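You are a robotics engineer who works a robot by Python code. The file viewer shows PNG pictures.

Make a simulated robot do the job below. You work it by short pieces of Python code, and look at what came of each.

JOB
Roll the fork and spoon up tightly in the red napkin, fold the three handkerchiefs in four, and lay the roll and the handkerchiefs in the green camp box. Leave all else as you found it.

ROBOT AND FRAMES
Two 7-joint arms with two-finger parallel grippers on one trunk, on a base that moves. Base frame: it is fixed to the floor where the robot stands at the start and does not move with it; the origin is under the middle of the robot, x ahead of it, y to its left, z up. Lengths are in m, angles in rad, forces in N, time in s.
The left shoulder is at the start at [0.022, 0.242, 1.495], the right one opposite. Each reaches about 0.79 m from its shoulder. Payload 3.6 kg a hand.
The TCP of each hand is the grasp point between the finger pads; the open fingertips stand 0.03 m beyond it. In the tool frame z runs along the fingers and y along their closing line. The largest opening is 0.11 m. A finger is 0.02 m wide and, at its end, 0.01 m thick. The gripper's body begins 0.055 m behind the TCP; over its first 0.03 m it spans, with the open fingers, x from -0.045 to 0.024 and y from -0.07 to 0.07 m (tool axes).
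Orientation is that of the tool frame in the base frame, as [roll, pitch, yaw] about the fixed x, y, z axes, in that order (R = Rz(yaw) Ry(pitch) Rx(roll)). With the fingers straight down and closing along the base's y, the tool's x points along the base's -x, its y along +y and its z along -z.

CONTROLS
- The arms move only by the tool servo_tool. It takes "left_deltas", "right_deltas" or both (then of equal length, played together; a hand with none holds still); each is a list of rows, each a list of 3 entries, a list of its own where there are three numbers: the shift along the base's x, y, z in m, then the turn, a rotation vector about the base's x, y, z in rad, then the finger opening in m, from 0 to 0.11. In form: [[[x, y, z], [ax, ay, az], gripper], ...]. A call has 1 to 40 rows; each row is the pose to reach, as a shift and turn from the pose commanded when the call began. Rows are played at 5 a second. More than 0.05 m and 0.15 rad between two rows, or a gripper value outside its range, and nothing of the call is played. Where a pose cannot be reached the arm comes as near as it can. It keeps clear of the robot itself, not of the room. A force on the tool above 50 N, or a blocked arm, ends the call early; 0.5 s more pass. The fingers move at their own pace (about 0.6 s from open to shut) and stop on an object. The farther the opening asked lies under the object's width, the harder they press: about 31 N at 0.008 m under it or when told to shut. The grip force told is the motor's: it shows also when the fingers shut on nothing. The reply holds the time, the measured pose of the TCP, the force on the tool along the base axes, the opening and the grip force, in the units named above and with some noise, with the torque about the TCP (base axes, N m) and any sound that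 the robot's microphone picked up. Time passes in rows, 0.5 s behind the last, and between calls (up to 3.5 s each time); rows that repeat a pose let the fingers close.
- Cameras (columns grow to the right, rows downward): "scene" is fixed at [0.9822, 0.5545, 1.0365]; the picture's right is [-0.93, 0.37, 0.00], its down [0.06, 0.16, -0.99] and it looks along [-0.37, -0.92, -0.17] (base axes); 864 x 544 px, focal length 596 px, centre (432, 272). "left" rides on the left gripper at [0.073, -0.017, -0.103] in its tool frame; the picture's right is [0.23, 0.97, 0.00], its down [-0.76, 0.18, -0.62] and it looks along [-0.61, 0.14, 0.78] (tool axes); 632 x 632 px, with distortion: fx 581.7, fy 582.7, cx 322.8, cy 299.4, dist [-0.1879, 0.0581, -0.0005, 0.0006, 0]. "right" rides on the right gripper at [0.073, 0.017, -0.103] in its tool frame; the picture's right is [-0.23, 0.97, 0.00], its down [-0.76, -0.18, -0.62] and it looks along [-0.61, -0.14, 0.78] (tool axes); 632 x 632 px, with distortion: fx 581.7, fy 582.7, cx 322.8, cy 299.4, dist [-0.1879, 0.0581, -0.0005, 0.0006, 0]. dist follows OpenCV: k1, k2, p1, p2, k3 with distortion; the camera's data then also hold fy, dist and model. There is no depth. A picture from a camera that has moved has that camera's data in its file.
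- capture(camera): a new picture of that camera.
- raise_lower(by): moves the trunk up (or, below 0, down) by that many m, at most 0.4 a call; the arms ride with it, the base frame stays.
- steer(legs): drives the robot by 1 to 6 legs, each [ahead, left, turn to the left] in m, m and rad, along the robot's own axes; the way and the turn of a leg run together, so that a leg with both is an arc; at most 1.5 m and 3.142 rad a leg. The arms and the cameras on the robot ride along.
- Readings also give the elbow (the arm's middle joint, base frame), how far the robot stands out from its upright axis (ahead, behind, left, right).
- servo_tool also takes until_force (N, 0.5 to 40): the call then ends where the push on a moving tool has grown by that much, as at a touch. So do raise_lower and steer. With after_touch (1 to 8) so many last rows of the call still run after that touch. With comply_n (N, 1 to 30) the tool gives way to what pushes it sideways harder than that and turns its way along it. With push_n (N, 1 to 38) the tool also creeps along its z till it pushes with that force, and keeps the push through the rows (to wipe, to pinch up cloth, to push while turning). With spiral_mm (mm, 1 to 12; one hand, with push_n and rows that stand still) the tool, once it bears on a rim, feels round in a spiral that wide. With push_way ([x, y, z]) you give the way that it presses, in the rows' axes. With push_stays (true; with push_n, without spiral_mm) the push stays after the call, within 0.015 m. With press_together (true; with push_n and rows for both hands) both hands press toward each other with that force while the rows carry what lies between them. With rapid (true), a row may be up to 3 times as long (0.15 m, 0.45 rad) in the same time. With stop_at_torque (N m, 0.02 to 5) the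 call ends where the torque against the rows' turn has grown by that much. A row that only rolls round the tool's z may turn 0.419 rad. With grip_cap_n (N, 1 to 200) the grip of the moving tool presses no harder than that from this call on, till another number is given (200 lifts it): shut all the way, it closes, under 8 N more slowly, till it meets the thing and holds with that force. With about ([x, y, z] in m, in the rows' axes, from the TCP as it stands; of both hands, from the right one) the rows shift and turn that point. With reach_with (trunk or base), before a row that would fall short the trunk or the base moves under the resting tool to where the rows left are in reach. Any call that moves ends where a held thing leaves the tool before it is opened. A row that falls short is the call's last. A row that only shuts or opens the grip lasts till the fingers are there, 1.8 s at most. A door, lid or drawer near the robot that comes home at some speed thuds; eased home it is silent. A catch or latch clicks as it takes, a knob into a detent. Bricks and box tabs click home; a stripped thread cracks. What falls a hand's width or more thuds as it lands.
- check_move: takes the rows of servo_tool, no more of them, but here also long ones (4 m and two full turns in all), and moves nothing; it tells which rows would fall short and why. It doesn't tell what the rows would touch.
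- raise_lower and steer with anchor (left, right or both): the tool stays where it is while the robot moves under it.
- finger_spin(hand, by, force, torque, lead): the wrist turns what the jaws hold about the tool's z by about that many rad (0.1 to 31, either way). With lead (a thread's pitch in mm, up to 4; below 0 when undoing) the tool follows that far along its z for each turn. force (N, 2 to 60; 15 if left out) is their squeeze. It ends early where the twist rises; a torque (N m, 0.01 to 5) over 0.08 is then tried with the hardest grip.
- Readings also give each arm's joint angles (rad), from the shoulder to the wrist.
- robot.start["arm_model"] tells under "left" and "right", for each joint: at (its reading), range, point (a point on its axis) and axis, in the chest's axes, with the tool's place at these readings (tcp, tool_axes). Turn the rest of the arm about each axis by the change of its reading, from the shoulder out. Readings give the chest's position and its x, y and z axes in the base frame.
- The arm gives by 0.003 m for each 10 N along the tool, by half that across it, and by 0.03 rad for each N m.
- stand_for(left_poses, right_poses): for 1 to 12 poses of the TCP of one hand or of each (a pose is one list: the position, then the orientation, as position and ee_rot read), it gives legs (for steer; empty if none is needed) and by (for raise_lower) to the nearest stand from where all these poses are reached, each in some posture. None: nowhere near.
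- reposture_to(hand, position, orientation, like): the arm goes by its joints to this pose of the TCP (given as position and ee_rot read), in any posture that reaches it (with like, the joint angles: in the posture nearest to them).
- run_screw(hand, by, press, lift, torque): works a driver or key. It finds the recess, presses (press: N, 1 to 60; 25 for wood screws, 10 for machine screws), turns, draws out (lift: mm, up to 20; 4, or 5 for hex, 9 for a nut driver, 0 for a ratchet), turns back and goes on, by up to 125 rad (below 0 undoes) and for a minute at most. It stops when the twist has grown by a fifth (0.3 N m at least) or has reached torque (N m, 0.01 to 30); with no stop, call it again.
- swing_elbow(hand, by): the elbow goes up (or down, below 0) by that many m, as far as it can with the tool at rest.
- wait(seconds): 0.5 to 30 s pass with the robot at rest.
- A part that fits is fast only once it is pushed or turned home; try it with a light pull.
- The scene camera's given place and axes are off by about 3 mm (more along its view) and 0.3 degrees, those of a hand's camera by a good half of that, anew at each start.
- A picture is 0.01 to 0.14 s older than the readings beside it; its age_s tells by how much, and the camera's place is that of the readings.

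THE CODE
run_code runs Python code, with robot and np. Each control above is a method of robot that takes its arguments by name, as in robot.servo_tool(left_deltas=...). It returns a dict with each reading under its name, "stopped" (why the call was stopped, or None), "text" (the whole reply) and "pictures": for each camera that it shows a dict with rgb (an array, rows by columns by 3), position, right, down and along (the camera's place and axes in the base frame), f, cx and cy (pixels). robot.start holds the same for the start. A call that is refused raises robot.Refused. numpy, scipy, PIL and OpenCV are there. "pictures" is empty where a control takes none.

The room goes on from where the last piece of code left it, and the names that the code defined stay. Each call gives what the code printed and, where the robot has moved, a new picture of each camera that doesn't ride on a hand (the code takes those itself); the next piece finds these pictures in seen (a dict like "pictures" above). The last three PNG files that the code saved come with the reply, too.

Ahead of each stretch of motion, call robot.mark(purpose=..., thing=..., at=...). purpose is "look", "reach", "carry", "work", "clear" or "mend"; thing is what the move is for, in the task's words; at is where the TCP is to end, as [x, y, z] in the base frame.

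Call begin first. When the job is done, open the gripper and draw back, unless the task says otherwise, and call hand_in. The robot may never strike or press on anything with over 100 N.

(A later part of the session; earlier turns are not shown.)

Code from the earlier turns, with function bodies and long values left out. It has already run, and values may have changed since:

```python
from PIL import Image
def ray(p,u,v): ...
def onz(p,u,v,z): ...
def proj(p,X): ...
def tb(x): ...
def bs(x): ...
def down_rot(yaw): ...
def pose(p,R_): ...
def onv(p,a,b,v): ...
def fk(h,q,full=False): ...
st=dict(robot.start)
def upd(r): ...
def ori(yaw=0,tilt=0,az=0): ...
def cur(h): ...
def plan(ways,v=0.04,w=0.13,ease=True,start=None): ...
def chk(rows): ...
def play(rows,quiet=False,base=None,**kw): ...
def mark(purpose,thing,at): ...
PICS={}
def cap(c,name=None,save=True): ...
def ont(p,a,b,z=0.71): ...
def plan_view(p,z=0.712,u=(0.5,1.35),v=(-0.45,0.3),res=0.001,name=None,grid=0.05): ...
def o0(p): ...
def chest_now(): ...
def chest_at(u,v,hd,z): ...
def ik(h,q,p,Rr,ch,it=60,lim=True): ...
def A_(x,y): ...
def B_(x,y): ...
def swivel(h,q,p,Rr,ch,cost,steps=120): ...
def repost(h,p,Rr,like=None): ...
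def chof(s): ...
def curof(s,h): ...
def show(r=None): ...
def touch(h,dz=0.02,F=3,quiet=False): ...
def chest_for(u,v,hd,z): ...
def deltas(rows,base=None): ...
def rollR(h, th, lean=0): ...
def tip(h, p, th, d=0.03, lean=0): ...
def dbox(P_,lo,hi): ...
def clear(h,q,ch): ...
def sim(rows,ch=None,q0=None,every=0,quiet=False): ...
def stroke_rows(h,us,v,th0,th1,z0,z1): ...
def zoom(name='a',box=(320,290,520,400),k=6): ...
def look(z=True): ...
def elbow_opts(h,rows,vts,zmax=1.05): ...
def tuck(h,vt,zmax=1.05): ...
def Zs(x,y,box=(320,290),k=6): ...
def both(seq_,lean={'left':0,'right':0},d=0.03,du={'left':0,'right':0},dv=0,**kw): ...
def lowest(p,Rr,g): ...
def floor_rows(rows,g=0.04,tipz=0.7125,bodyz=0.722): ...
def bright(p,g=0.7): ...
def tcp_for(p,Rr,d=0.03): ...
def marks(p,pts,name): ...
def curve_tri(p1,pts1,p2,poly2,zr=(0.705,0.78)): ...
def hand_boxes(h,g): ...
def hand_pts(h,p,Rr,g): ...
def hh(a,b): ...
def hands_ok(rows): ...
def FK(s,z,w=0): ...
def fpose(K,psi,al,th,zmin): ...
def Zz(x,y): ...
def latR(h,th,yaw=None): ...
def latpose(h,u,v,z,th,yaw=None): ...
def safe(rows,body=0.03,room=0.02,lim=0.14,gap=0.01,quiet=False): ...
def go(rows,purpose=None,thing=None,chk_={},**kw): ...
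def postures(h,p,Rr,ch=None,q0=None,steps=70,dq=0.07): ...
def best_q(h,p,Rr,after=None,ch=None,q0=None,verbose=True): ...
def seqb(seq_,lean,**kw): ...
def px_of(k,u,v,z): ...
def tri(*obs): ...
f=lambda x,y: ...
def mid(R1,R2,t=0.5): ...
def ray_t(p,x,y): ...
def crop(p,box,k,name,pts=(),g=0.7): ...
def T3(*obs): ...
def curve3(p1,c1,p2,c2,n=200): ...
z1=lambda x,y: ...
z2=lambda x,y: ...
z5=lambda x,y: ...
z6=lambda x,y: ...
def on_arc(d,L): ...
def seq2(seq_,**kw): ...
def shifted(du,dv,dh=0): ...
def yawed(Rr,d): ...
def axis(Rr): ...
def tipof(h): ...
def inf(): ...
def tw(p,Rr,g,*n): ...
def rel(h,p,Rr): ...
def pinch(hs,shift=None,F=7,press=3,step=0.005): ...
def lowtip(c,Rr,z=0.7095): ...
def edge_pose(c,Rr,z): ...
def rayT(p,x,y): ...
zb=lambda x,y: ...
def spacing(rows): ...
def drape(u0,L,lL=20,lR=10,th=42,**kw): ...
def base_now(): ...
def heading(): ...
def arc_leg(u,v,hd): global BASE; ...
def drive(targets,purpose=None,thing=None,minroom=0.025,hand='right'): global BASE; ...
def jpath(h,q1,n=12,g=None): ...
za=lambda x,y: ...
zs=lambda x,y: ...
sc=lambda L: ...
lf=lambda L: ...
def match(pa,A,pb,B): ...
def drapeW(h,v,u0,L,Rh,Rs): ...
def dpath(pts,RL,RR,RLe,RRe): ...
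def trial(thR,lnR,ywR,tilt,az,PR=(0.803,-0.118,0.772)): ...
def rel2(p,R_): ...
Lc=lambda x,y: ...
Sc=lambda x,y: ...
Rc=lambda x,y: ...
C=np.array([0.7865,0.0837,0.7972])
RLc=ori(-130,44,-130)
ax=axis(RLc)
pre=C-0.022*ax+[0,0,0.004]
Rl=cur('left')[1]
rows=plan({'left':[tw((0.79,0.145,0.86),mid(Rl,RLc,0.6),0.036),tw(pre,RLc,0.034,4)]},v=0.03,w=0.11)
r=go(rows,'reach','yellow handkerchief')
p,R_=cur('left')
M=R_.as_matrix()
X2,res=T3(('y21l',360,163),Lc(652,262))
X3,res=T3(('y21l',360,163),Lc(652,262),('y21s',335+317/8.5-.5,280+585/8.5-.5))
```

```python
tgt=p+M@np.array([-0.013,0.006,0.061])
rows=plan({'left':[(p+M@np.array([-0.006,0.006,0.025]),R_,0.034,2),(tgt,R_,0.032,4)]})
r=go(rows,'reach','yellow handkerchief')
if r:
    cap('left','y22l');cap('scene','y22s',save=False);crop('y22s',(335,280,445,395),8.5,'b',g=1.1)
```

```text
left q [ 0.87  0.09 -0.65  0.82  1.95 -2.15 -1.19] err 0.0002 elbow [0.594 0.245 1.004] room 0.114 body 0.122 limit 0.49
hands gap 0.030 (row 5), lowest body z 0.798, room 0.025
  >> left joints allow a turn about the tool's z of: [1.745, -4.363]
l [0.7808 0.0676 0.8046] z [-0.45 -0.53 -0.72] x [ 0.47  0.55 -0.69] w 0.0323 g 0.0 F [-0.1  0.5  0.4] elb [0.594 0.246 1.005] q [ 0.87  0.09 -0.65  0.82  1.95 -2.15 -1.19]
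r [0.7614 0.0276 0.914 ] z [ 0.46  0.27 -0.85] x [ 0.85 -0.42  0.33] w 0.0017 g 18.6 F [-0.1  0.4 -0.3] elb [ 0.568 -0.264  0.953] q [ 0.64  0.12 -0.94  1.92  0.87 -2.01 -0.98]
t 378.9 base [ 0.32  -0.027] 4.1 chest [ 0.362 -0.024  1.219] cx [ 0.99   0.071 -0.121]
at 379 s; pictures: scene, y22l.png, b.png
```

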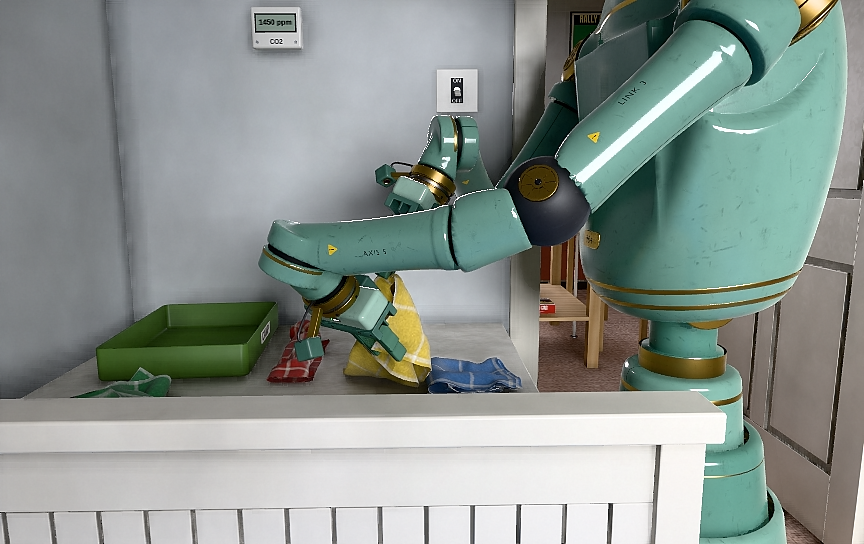

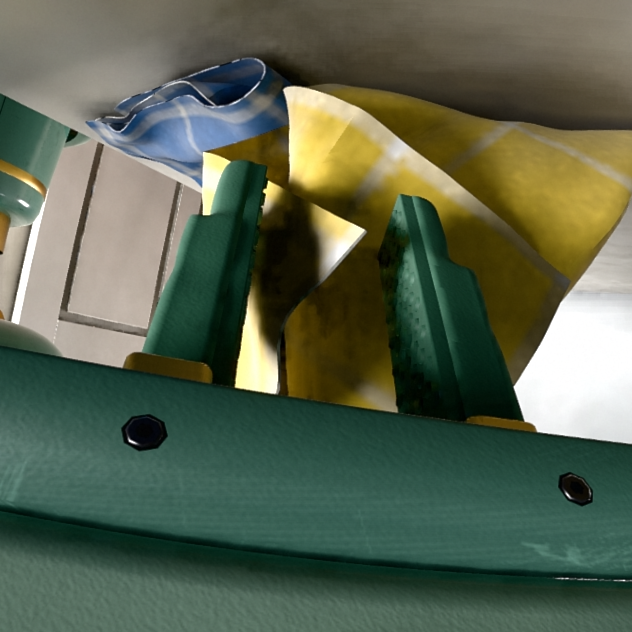

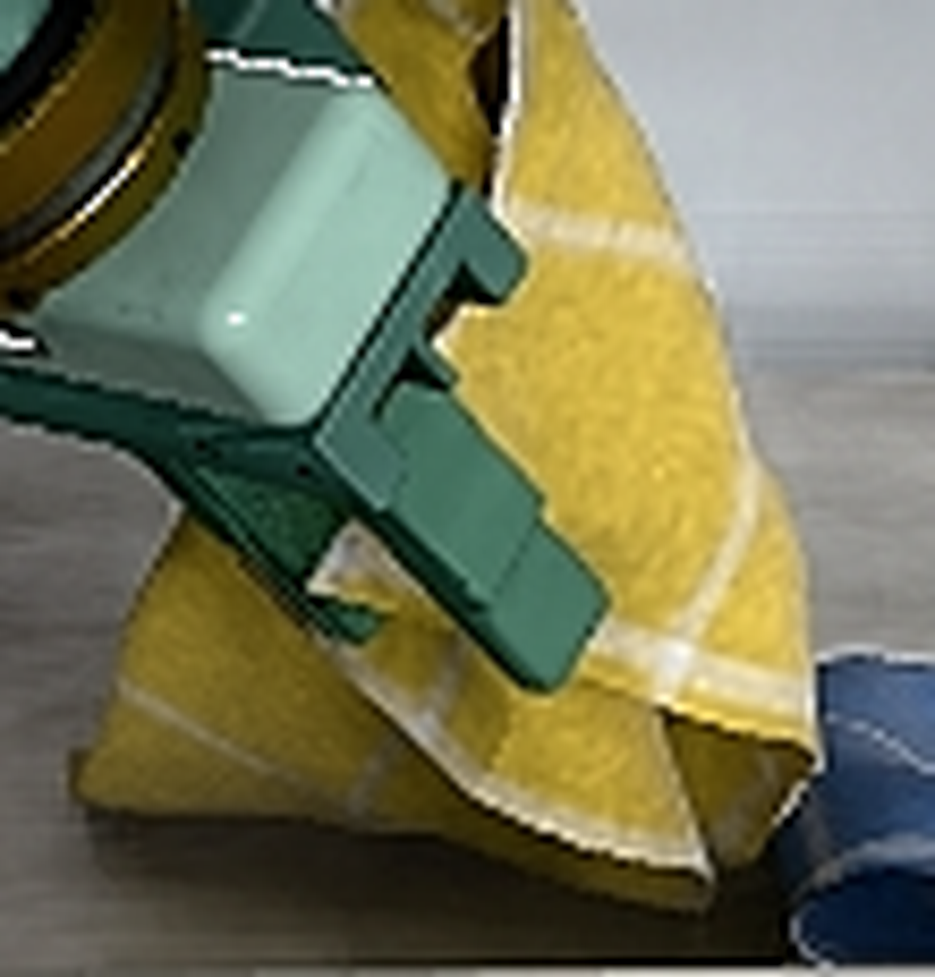

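```python
p,R_=cur('left');M=R_.as_matrix()
mark('reach','yellow handkerchief',p)
r=play({'left':[(p-0.003*M[:,1],R_,0.0)]})
cap('left','y23l');cap('scene','y23s',save=False);crop('y23s',(335,280,445,395),8.5,'b',g=1.1);
```

```text
>> left joints allow a turn about the tool's z of: [1.92, -4.363]
l [0.7788 0.0704 0.8044] z [-0.45 -0.53 -0.72] x [ 0.46  0.55 -0.69] w 0.0019 g 30.9 F [-0.1  0.1  0.3] elb [0.591 0.249 1.002] q [ 0.86  0.1  -0.65  0.84  1.96 -2.16 -1.18]
r [0.7614 0.0274 0.914 ] z [ 0.46  0.27 -0.85] x [ 0.85 -0.42  0.33] w 0.0017 g 19.3 F [-0.1  0.4 -0.2] elb [ 0.568 -0.264  0.953] q [ 0.64  0.12 -0.94  1.92  0.87 -2.01 -0.98]
t 379.8 base [ 0.32  -0.027] 4.1 chest [ 0.362 -0.024  1.219] cx [ 0.99   0.071 -0.121]
at 380 s; pictures: scene, y23l.png, b.png
```

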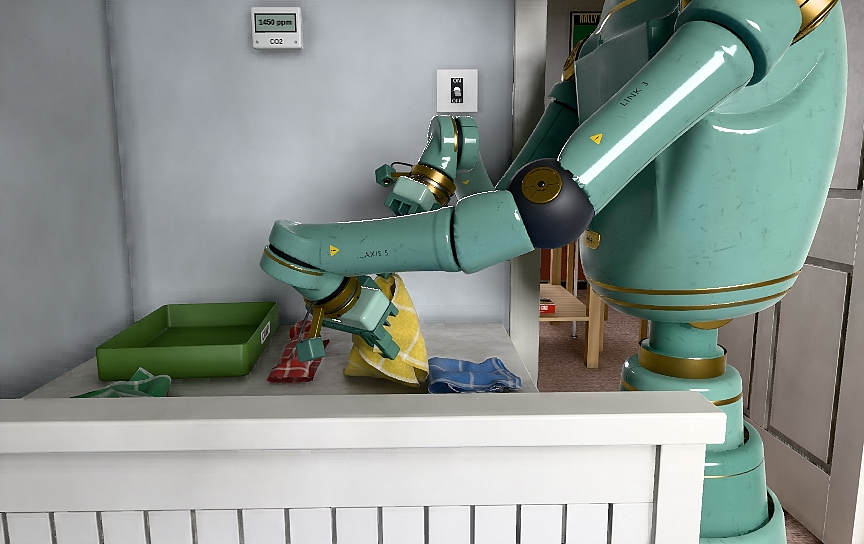

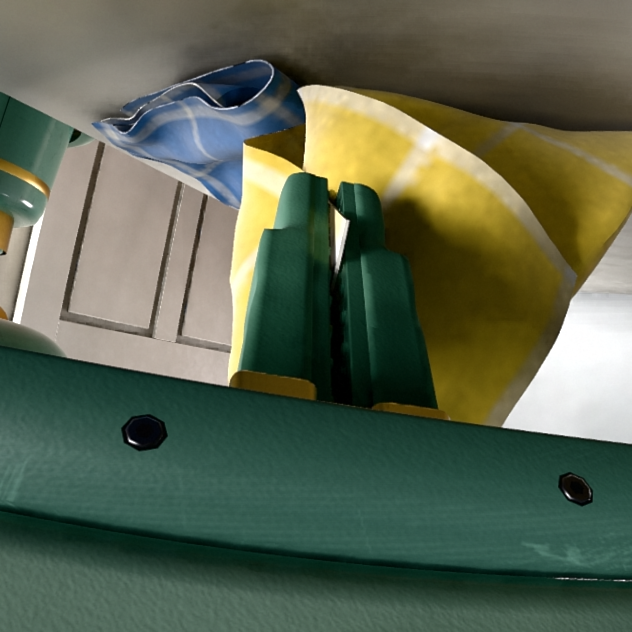

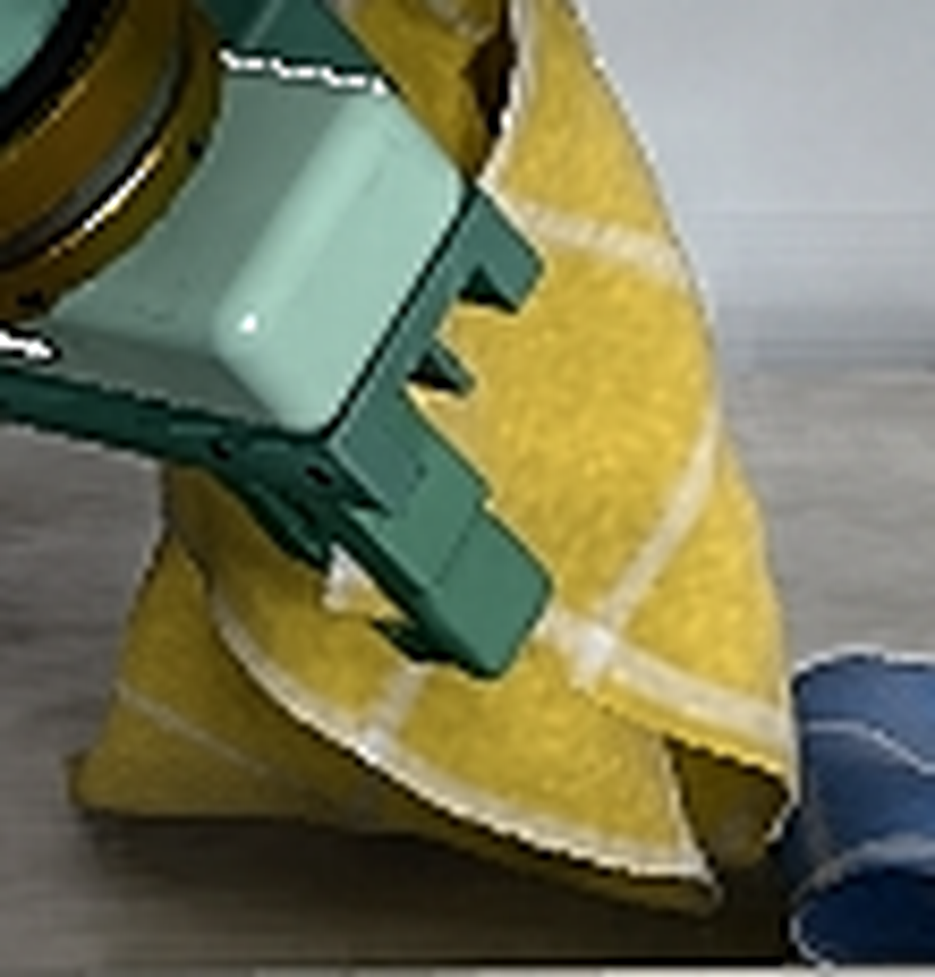

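```python
pl,Rl=cur('left');pr,Rr_=cur('right')
RLh=rollR('left',40,15);RRw=ori(48,52,48)
WL=[tw((0.775,0.075,0.80),mid(Rl,RLh,0.1),0,2),tw((0.79,0.085,0.84),mid(Rl,RLh,0.35),0,3),tw((0.81,0.065,0.94),mid(Rl,RLh,0.75),0,4),tw((0.822,0.03,1.03),RLh,0,5),tw((0.822,0.03,1.03),RLh,0,3)]
WR=[(pr+[0.005,-0.005,0],Rr_,0.02,2),tw((0.785,-0.02,0.905),mid(Rr_,RRw,0.08),0.03),tw((0.80,-0.085,0.90),mid(Rr_,RRw,0.4),0.03),tw((0.815,-0.115,0.885),mid(Rr_,RRw,0.75),0.03),tw((0.825,-0.12,0.87),RRw,0.03)]
rows=plan({'left':WL,'right':WR},w=0.14);print(len(rows['left']));safe(rows);sim({'right':rows['right']},every=3)
```

```text
20
left q [ 0.86  0.21 -0.75  2.11  1.2  -2.19  0.06] err 0.0000 elbow [0.586 0.282 1.003] room 0.117 body 0.131 limit 0.40
right q [ 0.15  0.12 -0.06  1.99  1.1  -1.5  -0.17] err 0.0000 elbow [ 0.441 -0.297  0.908] room -0.012 body 0.085 limit 0.42
NOT SAFE right (np.float64(0.0), np.float64(-0.012), np.float64(0.085), np.float64(0.42))
hands gap 0.034 (row 0), lowest body z 0.811, room 0.022
    0 [ 0.64  0.12 -0.93  1.92  0.88 -2.   -0.99] 0.0 [ 0.57  -0.265  0.954] 0.073 0.104
    3 [ 0.61  0.19 -0.83  2.01  0.97 -2.03 -0.95] 0.0 [ 0.564 -0.289  0.951] 0.048 0.115
    6 [ 0.51  0.28 -0.64  2.09  1.07 -1.97 -0.82] 0.0 [ 0.541 -0.324  0.944] 0.009 0.128
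    9 [ 0.41  0.32 -0.45  2.09  1.14 -1.85 -0.68] 0.0 [ 0.515 -0.342  0.936] -0.01 0.131
    12 [ 0.32  0.31 -0.31  2.07  1.17 -1.75 -0.54] 0.0 [ 0.492 -0.343  0.928] -0.011 0.125
    15 [ 0.24  0.25 -0.19  2.04  1.16 -1.64 -0.4 ] 0.0 [ 0.47  -0.331  0.919] 0.001 0.113
    18 [ 0.17  0.16 -0.09  2.01  1.12 -1.54 -0.23] 0.0 [ 0.448 -0.307  0.91 ] 0.026 0.093
right q [ 0.15  0.12 -0.06  1.99  1.1  -1.5  -0.17] err 0.0000 elbow [ 0.441 -0.297  0.908] room -0.012 body 0.085 limit 0.42
at 380 s; pictures: none, as the robot has not moved
```

```python
RRw=ori(105,36,5)
WR=[(pr+[0.003,-0.003,0],Rr_,0.02,2),tw((0.785,-0.015,0.905),mid(Rr_,RRw,0.15),0.03),tw((0.805,-0.075,0.905),mid(Rr_,RRw,0.6),0.03),tw((0.83,-0.115,0.895),mid(Rr_,RRw,0.9),0.03),tw((0.835,-0.125,0.89),RRw,0.03)]
WL[-1]=tw((0.822,0.03,1.035),RLh,0,1);WL[-2]=tw((0.821,0.034,1.025),RLh,0,4)
rows=plan({'left':WL,'right':WR},w=0.14);print(len(rows['left']));safe(rows)
```

```text
14
left q [ 0.87  0.2  -0.74  2.11  1.21 -2.22  0.07] err 0.0000 elbow [0.587 0.279 1.004] room 0.116 body 0.131 limit 0.40
right q [ 0.44  0.24 -0.56  2.04  0.71 -2.02 -0.48] err 0.0002 elbow [ 0.522 -0.315  0.933] room 0.016 body 0.104 limit 0.41
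NOT SAFE right (np.float64(0.0002), np.float64(0.016), np.float64(0.104), np.float64(0.41))
hands gap 0.034 (row 0), lowest body z 0.811, room 0.022
at 380 s; pictures: none, as the robot has not moved
```

```python
for RRw in(ori(110,34,-10),ori(120,34,-15),ori(100,34,-15)):
    WR=[(pr+[0.003,-0.003,0],Rr_,0.02,2),tw((0.785,-0.015,0.905),mid(Rr_,RRw,0.2),0.03),tw((0.805,-0.07,0.905),mid(Rr_,RRw,0.65),0.03),tw((0.83,-0.11,0.895),mid(Rr_,RRw,0.9),0.03),tw((0.835,-0.12,0.89),RRw,0.03)]
    rows=plan({'left':WL,'right':WR},w=0.14);print(len(rows['left']));safe(rows)
```

```text
14
left q [ 0.87  0.2  -0.74  2.11  1.21 -2.22  0.07] err 0.0000 elbow [0.587 0.279 1.004] room 0.116 body 0.131 limit 0.40
right q [ 0.5   0.16 -0.63  1.96  0.7  -2.24 -0.46] err 0.0002 elbow [ 0.539 -0.286  0.937] room 0.044 body 0.102 limit 0.46
hands gap 0.034 (row 0), lowest body z 0.811, room 0.022
14
left q [ 0.87  0.2  -0.74  2.11  1.21 -2.22  0.07] err 0.0000 elbow [0.587 0.279 1.004] room 0.116 body 0.131 limit 0.40
right q [ 0.55  0.17 -0.68  1.93  0.75 -2.32 -0.55] err 0.0002 elbow [ 0.55  -0.287  0.943] room 0.045 body 0.104 limit 0.47
hands gap 0.034 (row 0), lowest body z 0.811, room 0.022
14
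left q [ 0.87  0.2  -0.74  2.11  1.21 -2.22  0.07] err 0.0000 elbow [0.587 0.279 1.004] room 0.116 body 0.131 limit 0.40
right q [ 0.48  0.09 -0.59  1.93  0.63 -2.29 -0.33] err 0.0000 elbow [ 0.533 -0.264  0.933] room 0.054 body 0.091 limit 0.46
hands gap 0.034 (row 0), lowest body z 0.811, room 0.022
at 380 s; pictures: none, as the robot has not moved
```

```python
r=go(rows,'mend','yellow handkerchief')
if r:
    look(False);zoom('c',(280,130,500,400),4)
```

```text
left q [ 0.87  0.2  -0.74  2.11  1.21 -2.22  0.07] err 0.0000 elbow [0.587 0.279 1.004] room 0.116 body 0.131 limit 0.40
right q [ 0.48  0.09 -0.59  1.93  0.63 -2.29 -0.33] err 0.0000 elbow [ 0.533 -0.264  0.933] room 0.054 body 0.091 limit 0.46
hands gap 0.034 (row 0), lowest body z 0.811, room 0.022
  >> left joints allow a turn about the tool's z of: [3.316, -1.571]
  >> right joints allow a turn about the tool's z of: [0.873, -3.316]
l [0.8032 0.0371 1.0573] z [ 0.62 -0.26 -0.74] x [ 0.17  0.97 -0.2 ] w 0.0019 g 31.0 F [ 0.2 -0.2 -0.1] elb [0.582 0.268 0.997] q [ 0.84  0.17 -0.71  2.11  1.19 -2.25  0.04]
r [ 0.8191 -0.116   0.9138] z [ 0.54 -0.14 -0.83] x [ 0.1  -0.97  0.23] w 0.0298 g 0.2 F [0.3 0.4 0.2] elb [ 0.529 -0.259  0.932] q [ 0.47  0.07 -0.58  1.93  0.61 -2.28 -0.36]
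t 383.5 base [ 0.32  -0.027] 4.1 chest [ 0.362 -0.024  1.219] cx [ 0.99   0.071 -0.12 ]
at 384 s; pictures: scene, l.png, r.png, c.png
```

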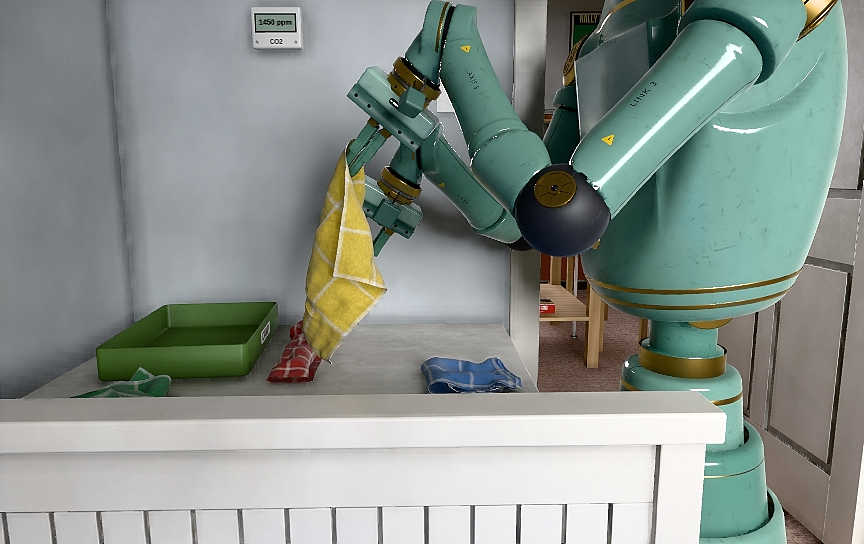

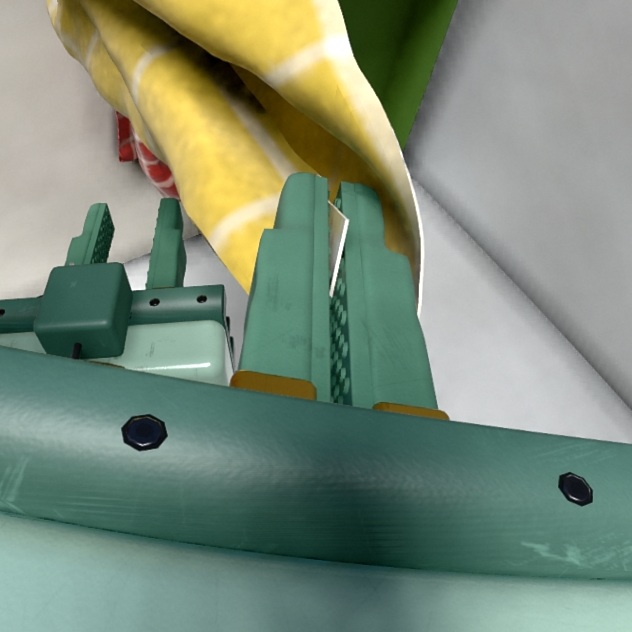

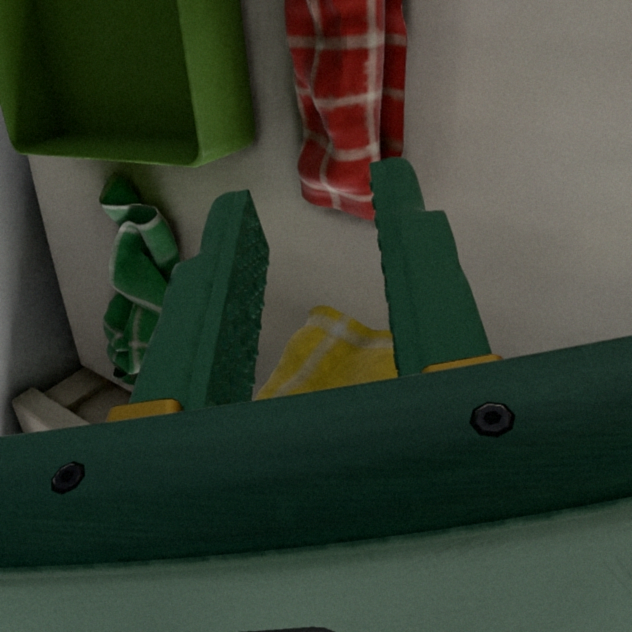

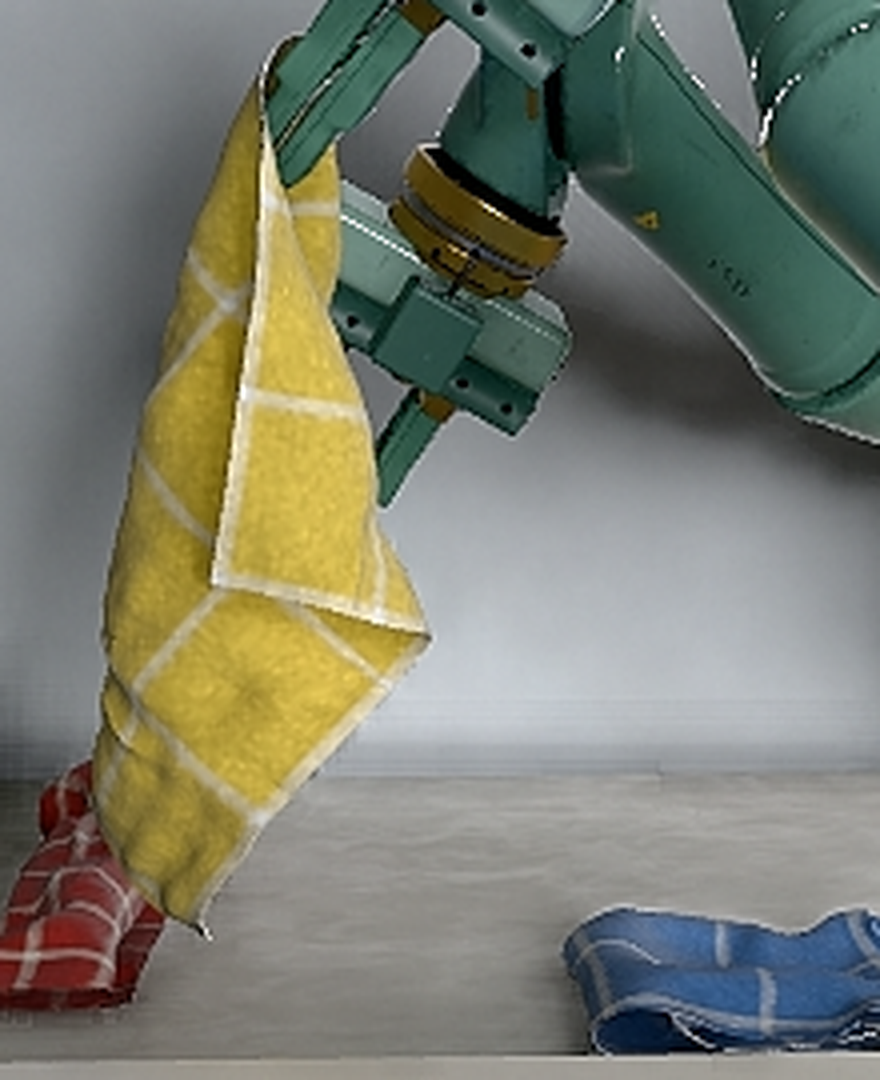

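```python
cap('left','y24l');cap('right','y24r',save=False);cap('scene','y24s',save=False);crop('y24s',(290,125,410,375),4,'b',g=1.0);crop('y24s',(325,125,385,205),12,'c',g=1.0);print(st['t'])
```

```text
383.5
at 387 s; pictures: y24l.png, b.png, c.png
```

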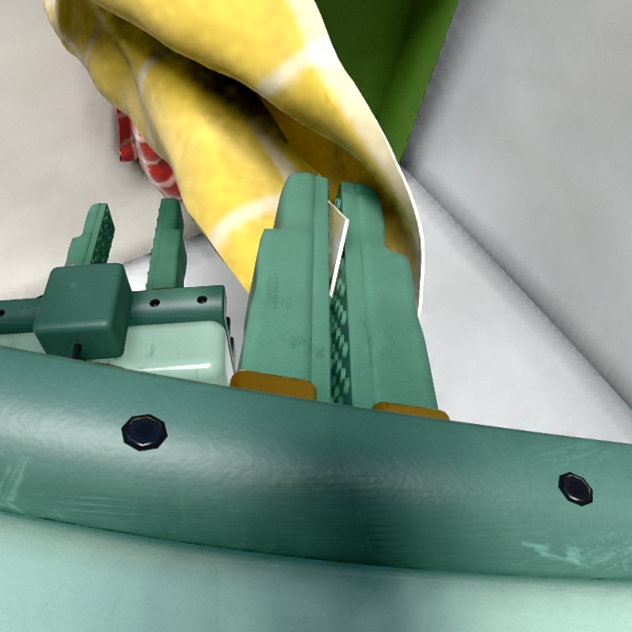

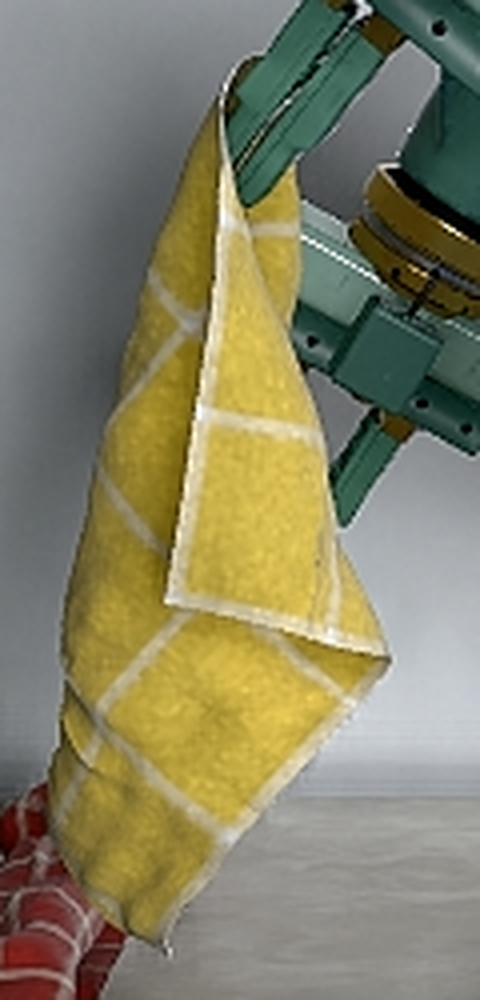

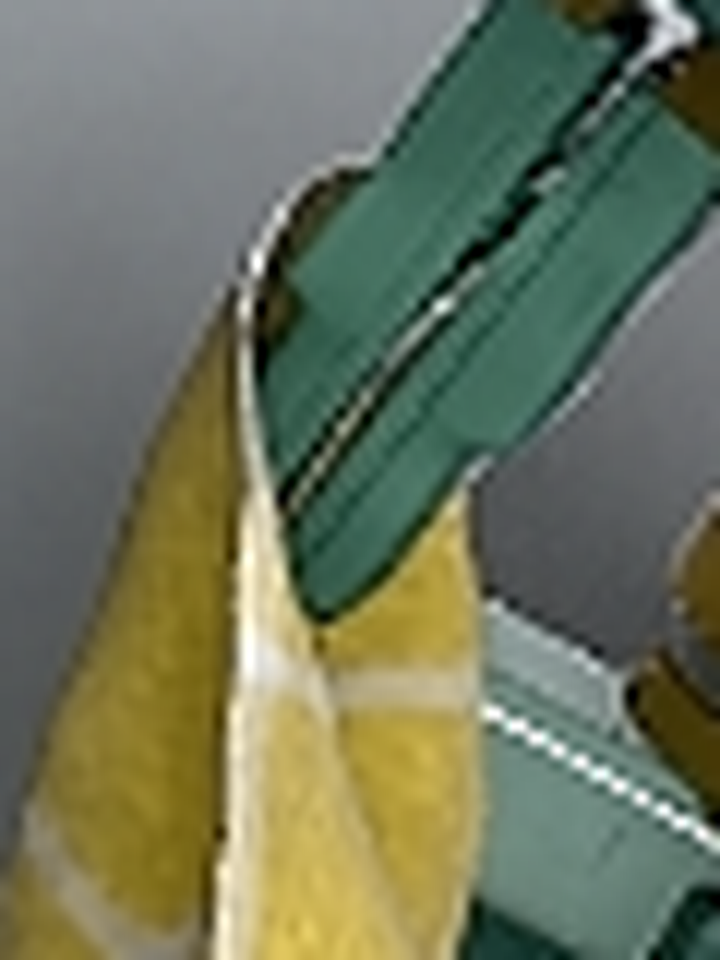

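```python
drive([(0.222,-0.022,3)]);ch,s=drive.ch,drive.s
RLt=ori(172,42,-8)
for RRw in(ori(50,50,45),ori(60,45,40)):
    W={'left':[tw((0.77,0.025,1.04),mid(s['left'][1],RLt,0.5),0),tw((0.805,0.01,1.03),RLt,0)],'right':[tw((0.725,-0.135,0.885),mid(s['right'][1],RRw,0.5),0.03),tw((0.71,-0.14,0.875),RRw,0.03)]}
    rows=plan(W,start=s,w=0.12);print(len(rows['left']));sim(rows,ch);hands_ok(rows)
```

```text
legs [[-0.098, 0.011, -0.019]] arm room {'left': 0.136, 'right': 0.074} hand room 0.203 tips {'left': array([0.725, 0.025, 1.035]), 'right': array([ 0.735, -0.125,  0.889])}
14
left q [ 1.21  0.2  -1.06  1.73  1.12 -1.97 -1.54] err 0.0000 elbow [0.551 0.276 1.085] room 0.145 body 0.136 limit 0.44
right q [ 0.11  0.01  0.04  2.07  1.09 -1.67 -0.26] err 0.0000 elbow [ 0.324 -0.262  0.905] room 0.077 body 0.059 limit 0.41
hands gap 0.068 (row 0), lowest body z 0.872, room 0.092
14
left q [ 1.21  0.2  -1.06  1.73  1.12 -1.97 -1.54] err 0.0000 elbow [0.551 0.276 1.085] room 0.145 body 0.136 limit 0.44
right q [ 0.14  0.08 -0.07  2.1   0.98 -1.69 -0.28] err 0.0000 elbow [ 0.333 -0.282  0.906] room 0.075 body 0.076 limit 0.41
hands gap 0.066 (row 0), lowest body z 0.883, room 0.111
at 387 s; pictures: none, as the robot has not moved
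```

```python
r=drive([(0.222,-0.022,3)],'mend','yellow handkerchief',hand='left')
if r:
    RRw=ori(50,50,45);Rl=cur('left')[1];Rr_=cur('right')[1]
    W={'left':[tw((0.765,0.025,1.04),mid(Rl,RLt,0.5),0),tw((0.80,0.012,1.03),RLt,0),tw((0.805,0.01,0.995),RLt,0,5)],'right':[tw((0.725,-0.135,0.885),mid(Rr_,RRw,0.45),0.03),tw((0.712,-0.14,0.87),mid(Rr_,RRw,0.85),0.03),tw((0.71,-0.14,0.86),RRw,0.03)]}
    r=go(plan(W,w=0.11),'mend','yellow handkerchief')
    look(False);zoom('c',(280,130,500,400),4)
```

```text
legs [[-0.098, 0.011, -0.019]] arm room {'left': 0.136, 'right': 0.074} hand room 0.203 tips {'left': array([0.725, 0.025, 1.035]), 'right': array([ 0.735, -0.125,  0.889])}
l [0.7073 0.0326 1.0567] z [ 0.62 -0.27 -0.74] x [ 0.19  0.96 -0.2 ] w 0.0019 g 30.7 F [ 0.2  0.2 -0.1] elb [0.49  0.269 0.997] q [ 0.83  0.17 -0.71  2.11  1.2  -2.25  0.04]
r [ 0.7197 -0.12    0.9143] z [ 0.53 -0.15 -0.83] x [ 0.08 -0.97  0.23] w 0.0298 g 0.0 F [0.4 0.6 0. ] elb [ 0.427 -0.257  0.932] q [ 0.47  0.07 -0.58  1.93  0.61 -2.28 -0.36]
t 388.7 base [ 0.223 -0.021] 3.1 chest [ 0.266 -0.019  1.219] cx [ 0.991  0.05  -0.121]
left q [ 1.15  0.22 -1.1   1.72  1.03 -1.88 -1.57] err 0.0001 elbow [0.543 0.28  1.068] room 0.143 body 0.135 limit 0.43
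right q [ 0.09  0.02  0.04  2.04  1.07 -1.61 -0.31] err 0.0000 elbow [ 0.318 -0.264  0.904] room 0.078 body 0.059 limit 0.42
hands gap 0.064 (row 0), lowest body z 0.857, room 0.092
  >> left joints allow a turn about the tool's z of: [1.745, -2.618]
  >> right joints allow a turn about the tool's z of: [0.349, -5.061]
l [0.7844 0.0129 1.0179] z [ 0.66 -0.09 -0.74] x [ 0.74 -0.1   0.67] w 0.0019 g 31.1 F [0.1 0.5 0.4] elb [0.544 0.281 1.071] q [ 1.16  0.22 -1.11  1.72  1.04 -1.88 -1.56]
r [ 0.6928 -0.1567  0.8793] z [ 0.54  0.54 -0.64] x [-0.39 -0.51 -0.76] w 0.0298 g 0.0 F [-0.1  0.5 -0.3] elb [ 0.318 -0.268  0.904] q [ 0.09  0.03  0.03  2.05  1.07 -1.6  -0.29]
t 393.5 base [ 0.223 -0.021] 3.1 chest [ 0.265 -0.019  1.218] cx [ 0.991  0.05  -0.121]
at 394 s; pictures: scene, l.png, r.png, c.png
```

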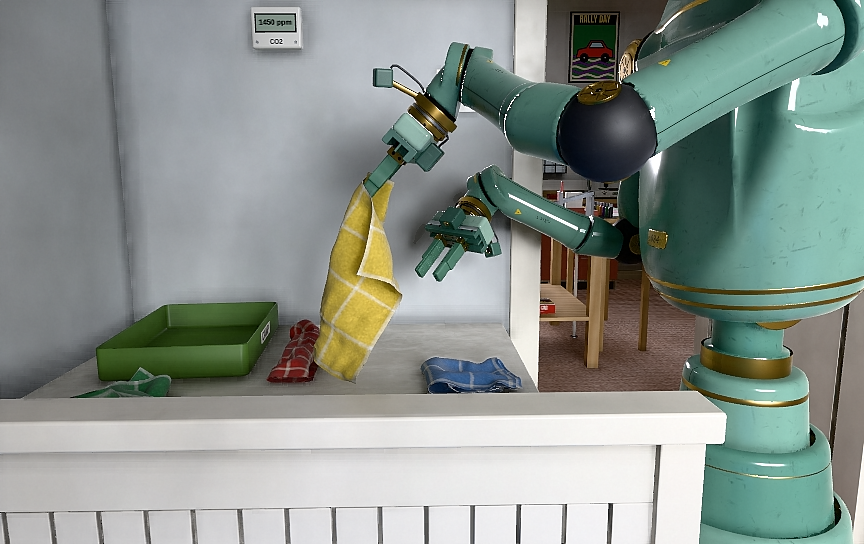

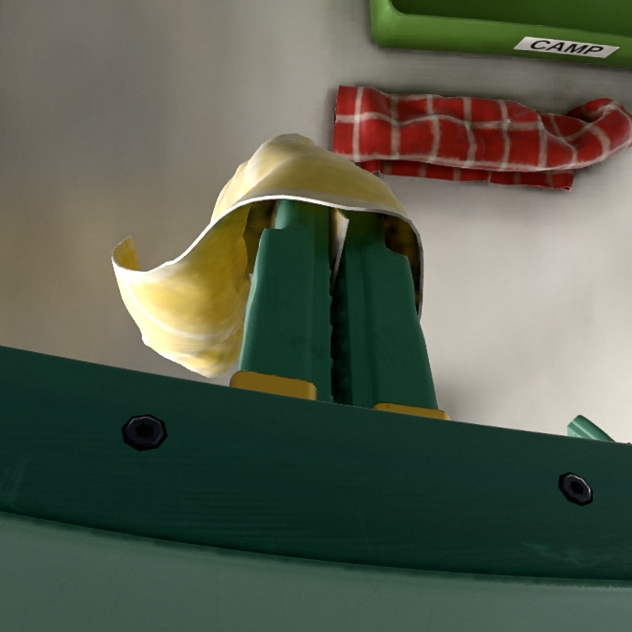

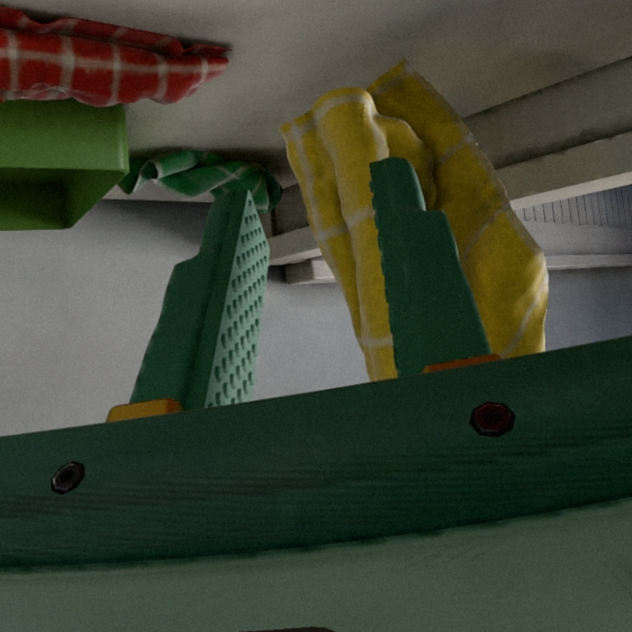

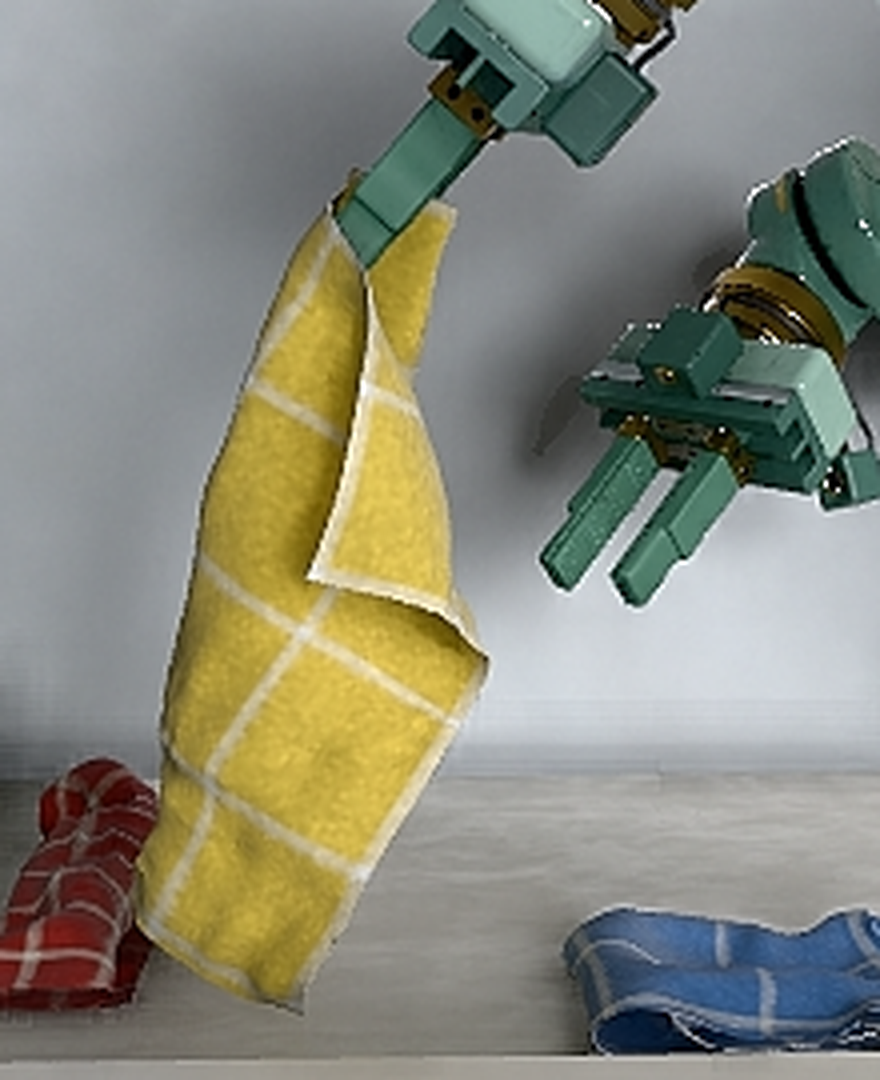

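```python
rows=plan({'left':[tw((0.80,0.01,1.035),RLt,0,3)]})
r=go(rows,'mend','yellow handkerchief')
ims=[];ims2=[]
import time
for k in range(6):
    a_=cap('left','tl',save=False);b_=cap('scene','ts',save=False)
    ims.append(np.array(Image.fromarray(a_['rgb']).crop((60,40,560,440)).resize((300,240))));ims2.append(np.array(Image.fromarray(b_['rgb']).crop((290,130,440,400)).resize((300,540))))
    if k<5: rr=robot.wait(seconds=0.5);print(rr['t'])
Image.fromarray(np.vstack([np.hstack(ims),np.hstack(ims2)])).save('a.png')
```

```text
left q [ 1.22  0.21 -1.07  1.76  1.15 -2.   -1.51] err 0.0000 elbow [0.553 0.278 1.088] room 0.215 body 0.155 limit 0.61
hands gap 0.152 (row 0), lowest body z 1.043, room 0.294
  >> left joints allow a turn about the tool's z of: [1.571, -2.793]
l [0.7801 0.0125 1.0569] z [ 0.66 -0.09 -0.74] x [ 0.74 -0.1   0.67] w 0.0019 g 31.0 F [0.1 0.  0.2] elb [0.551 0.276 1.085] q [ 1.2   0.2  -1.05  1.76  1.15 -2.01 -1.52]
r [ 0.6933 -0.1567  0.8796] z [ 0.54  0.54 -0.64] x [-0.39 -0.51 -0.76] w 0.0298 g 0.1 F [ 0.1  0.7 -0.3] elb [ 0.318 -0.268  0.904] q [ 0.09  0.03  0.03  2.04  1.07 -1.6  -0.29]
t 394.7 base [ 0.223 -0.021] 3.1 chest [ 0.265 -0.019  1.219] cx [ 0.992  0.05  -0.12 ]
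395.3
396.0
396.7
397.2
397.7
at 398 s; pictures: scene, a.png
```

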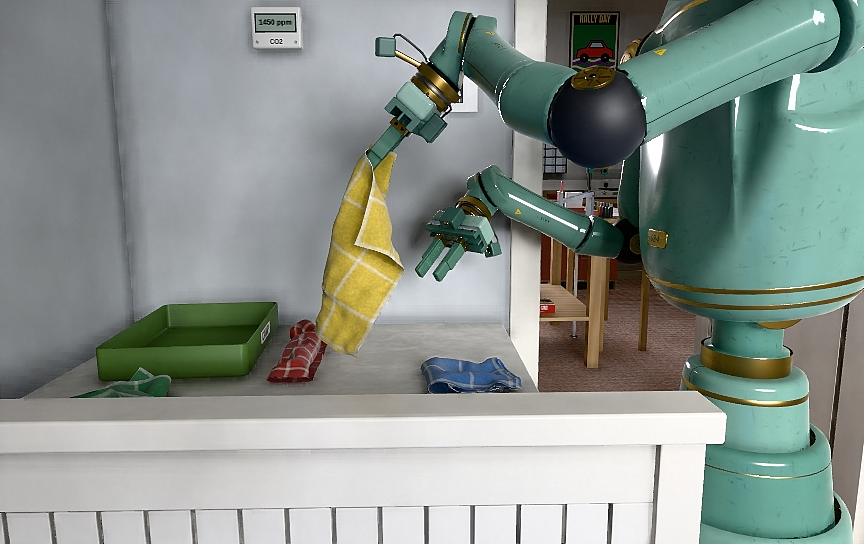

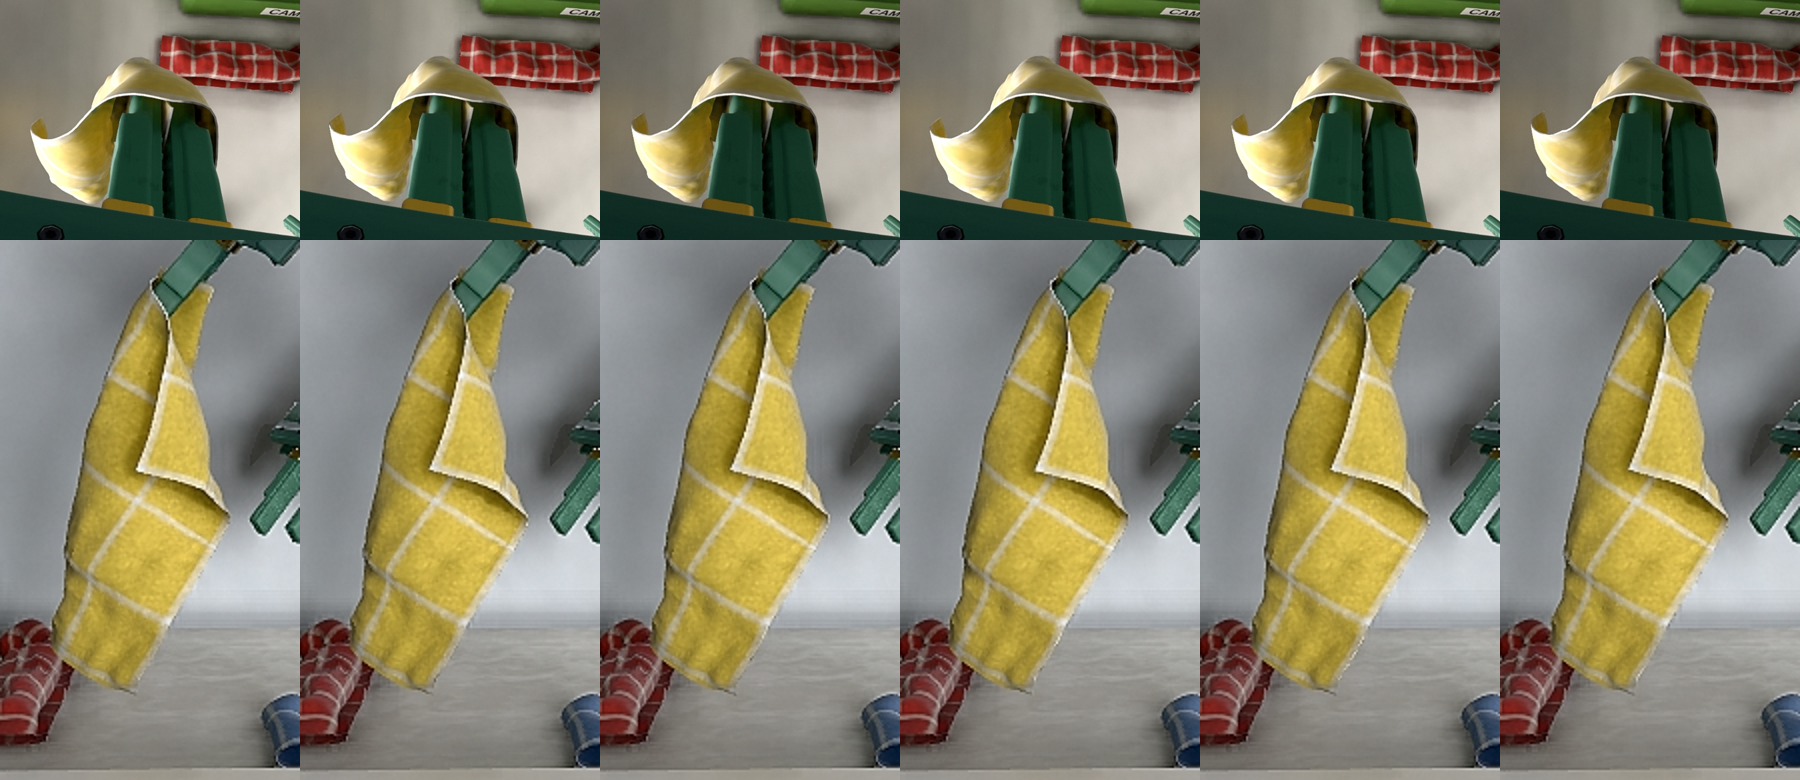

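```python
cap('right','y25r',save=False);cap('scene','y25s',save=False);crop('y25r',(240,40,632,420),2.5,'a',g=0.55);crop('y25s',(305,250,415,365),8.5,'b',g=1.0);
```

```text
at 398 s; pictures: a.png, b.png
```

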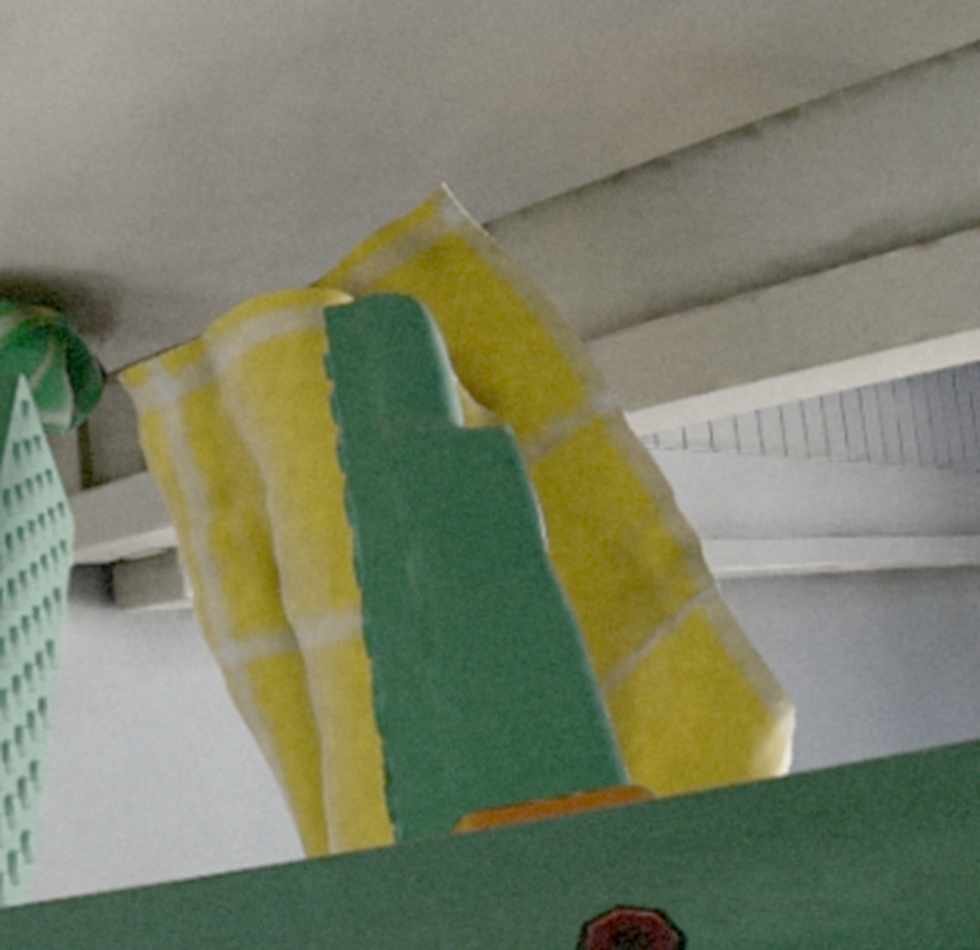

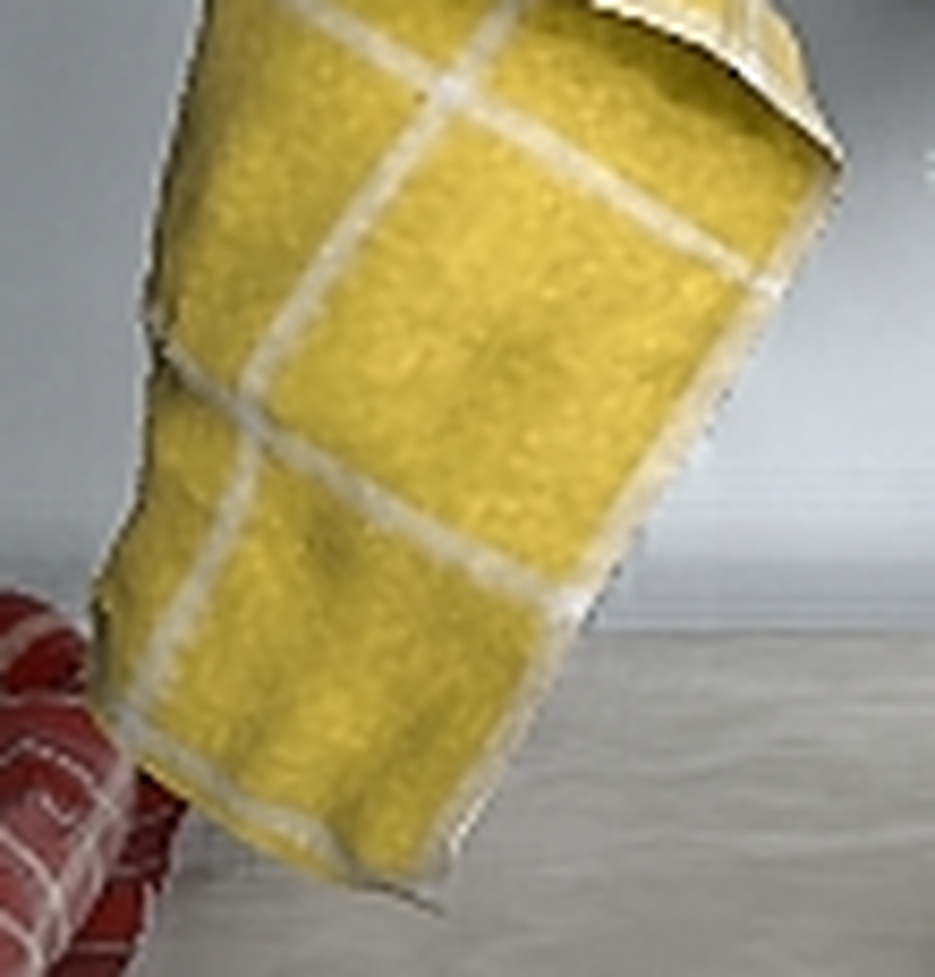

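```python
Rc=lambda x,y:('y25r',240+x/2.5-.5,40+y/2.5-.5);Sc=lambda x,y:('y25s',305+x/8.5-.5,250+y/8.5-.5)
for nm,a_,b_ in[('LR',Rc(443,184),Sc(443,912)),('s1',Rc(612,400),Sc(582,612)),('s2',Rc(718,592),Sc(780,292)),('U',Rc(793,708),Sc(842,165))]: print(nm,T3(a_,b_))
print('right hem',[onv(PICS['y25s'],*Sc(125,750)[1:],v) for v in(0.02,0.04,0.06)])
print('TR ray',[onv(PICS['y25r'],*Rc(118,376)[1:],v) for v in(-0.04,-0.02,0.0,0.02)])
```

```text
LR (array([0.8165, 0.0354, 0.7712]), [0.0008, 0.0008])
s1 (array([0.7896, 0.0524, 0.8291]), [0.0012, 0.0012])
s2 (array([0.7566, 0.0316, 0.8778]), [0.0015, 0.0015])
U (array([0.7477, 0.0457, 0.9031]), [0.0024, 0.0024])
right hem [array([0.871, 0.02 , 0.796]), array([0.868, 0.04 , 0.801]), array([0.864, 0.06 , 0.807])]
TR ray [array([ 0.858, -0.04 ,  0.814]), array([ 0.884, -0.02 ,  0.807]), array([ 0.91 , -0.   ,  0.799]), array([0.936, 0.02 , 0.792])]
at 398 s; pictures: none, as the robot has not moved
```

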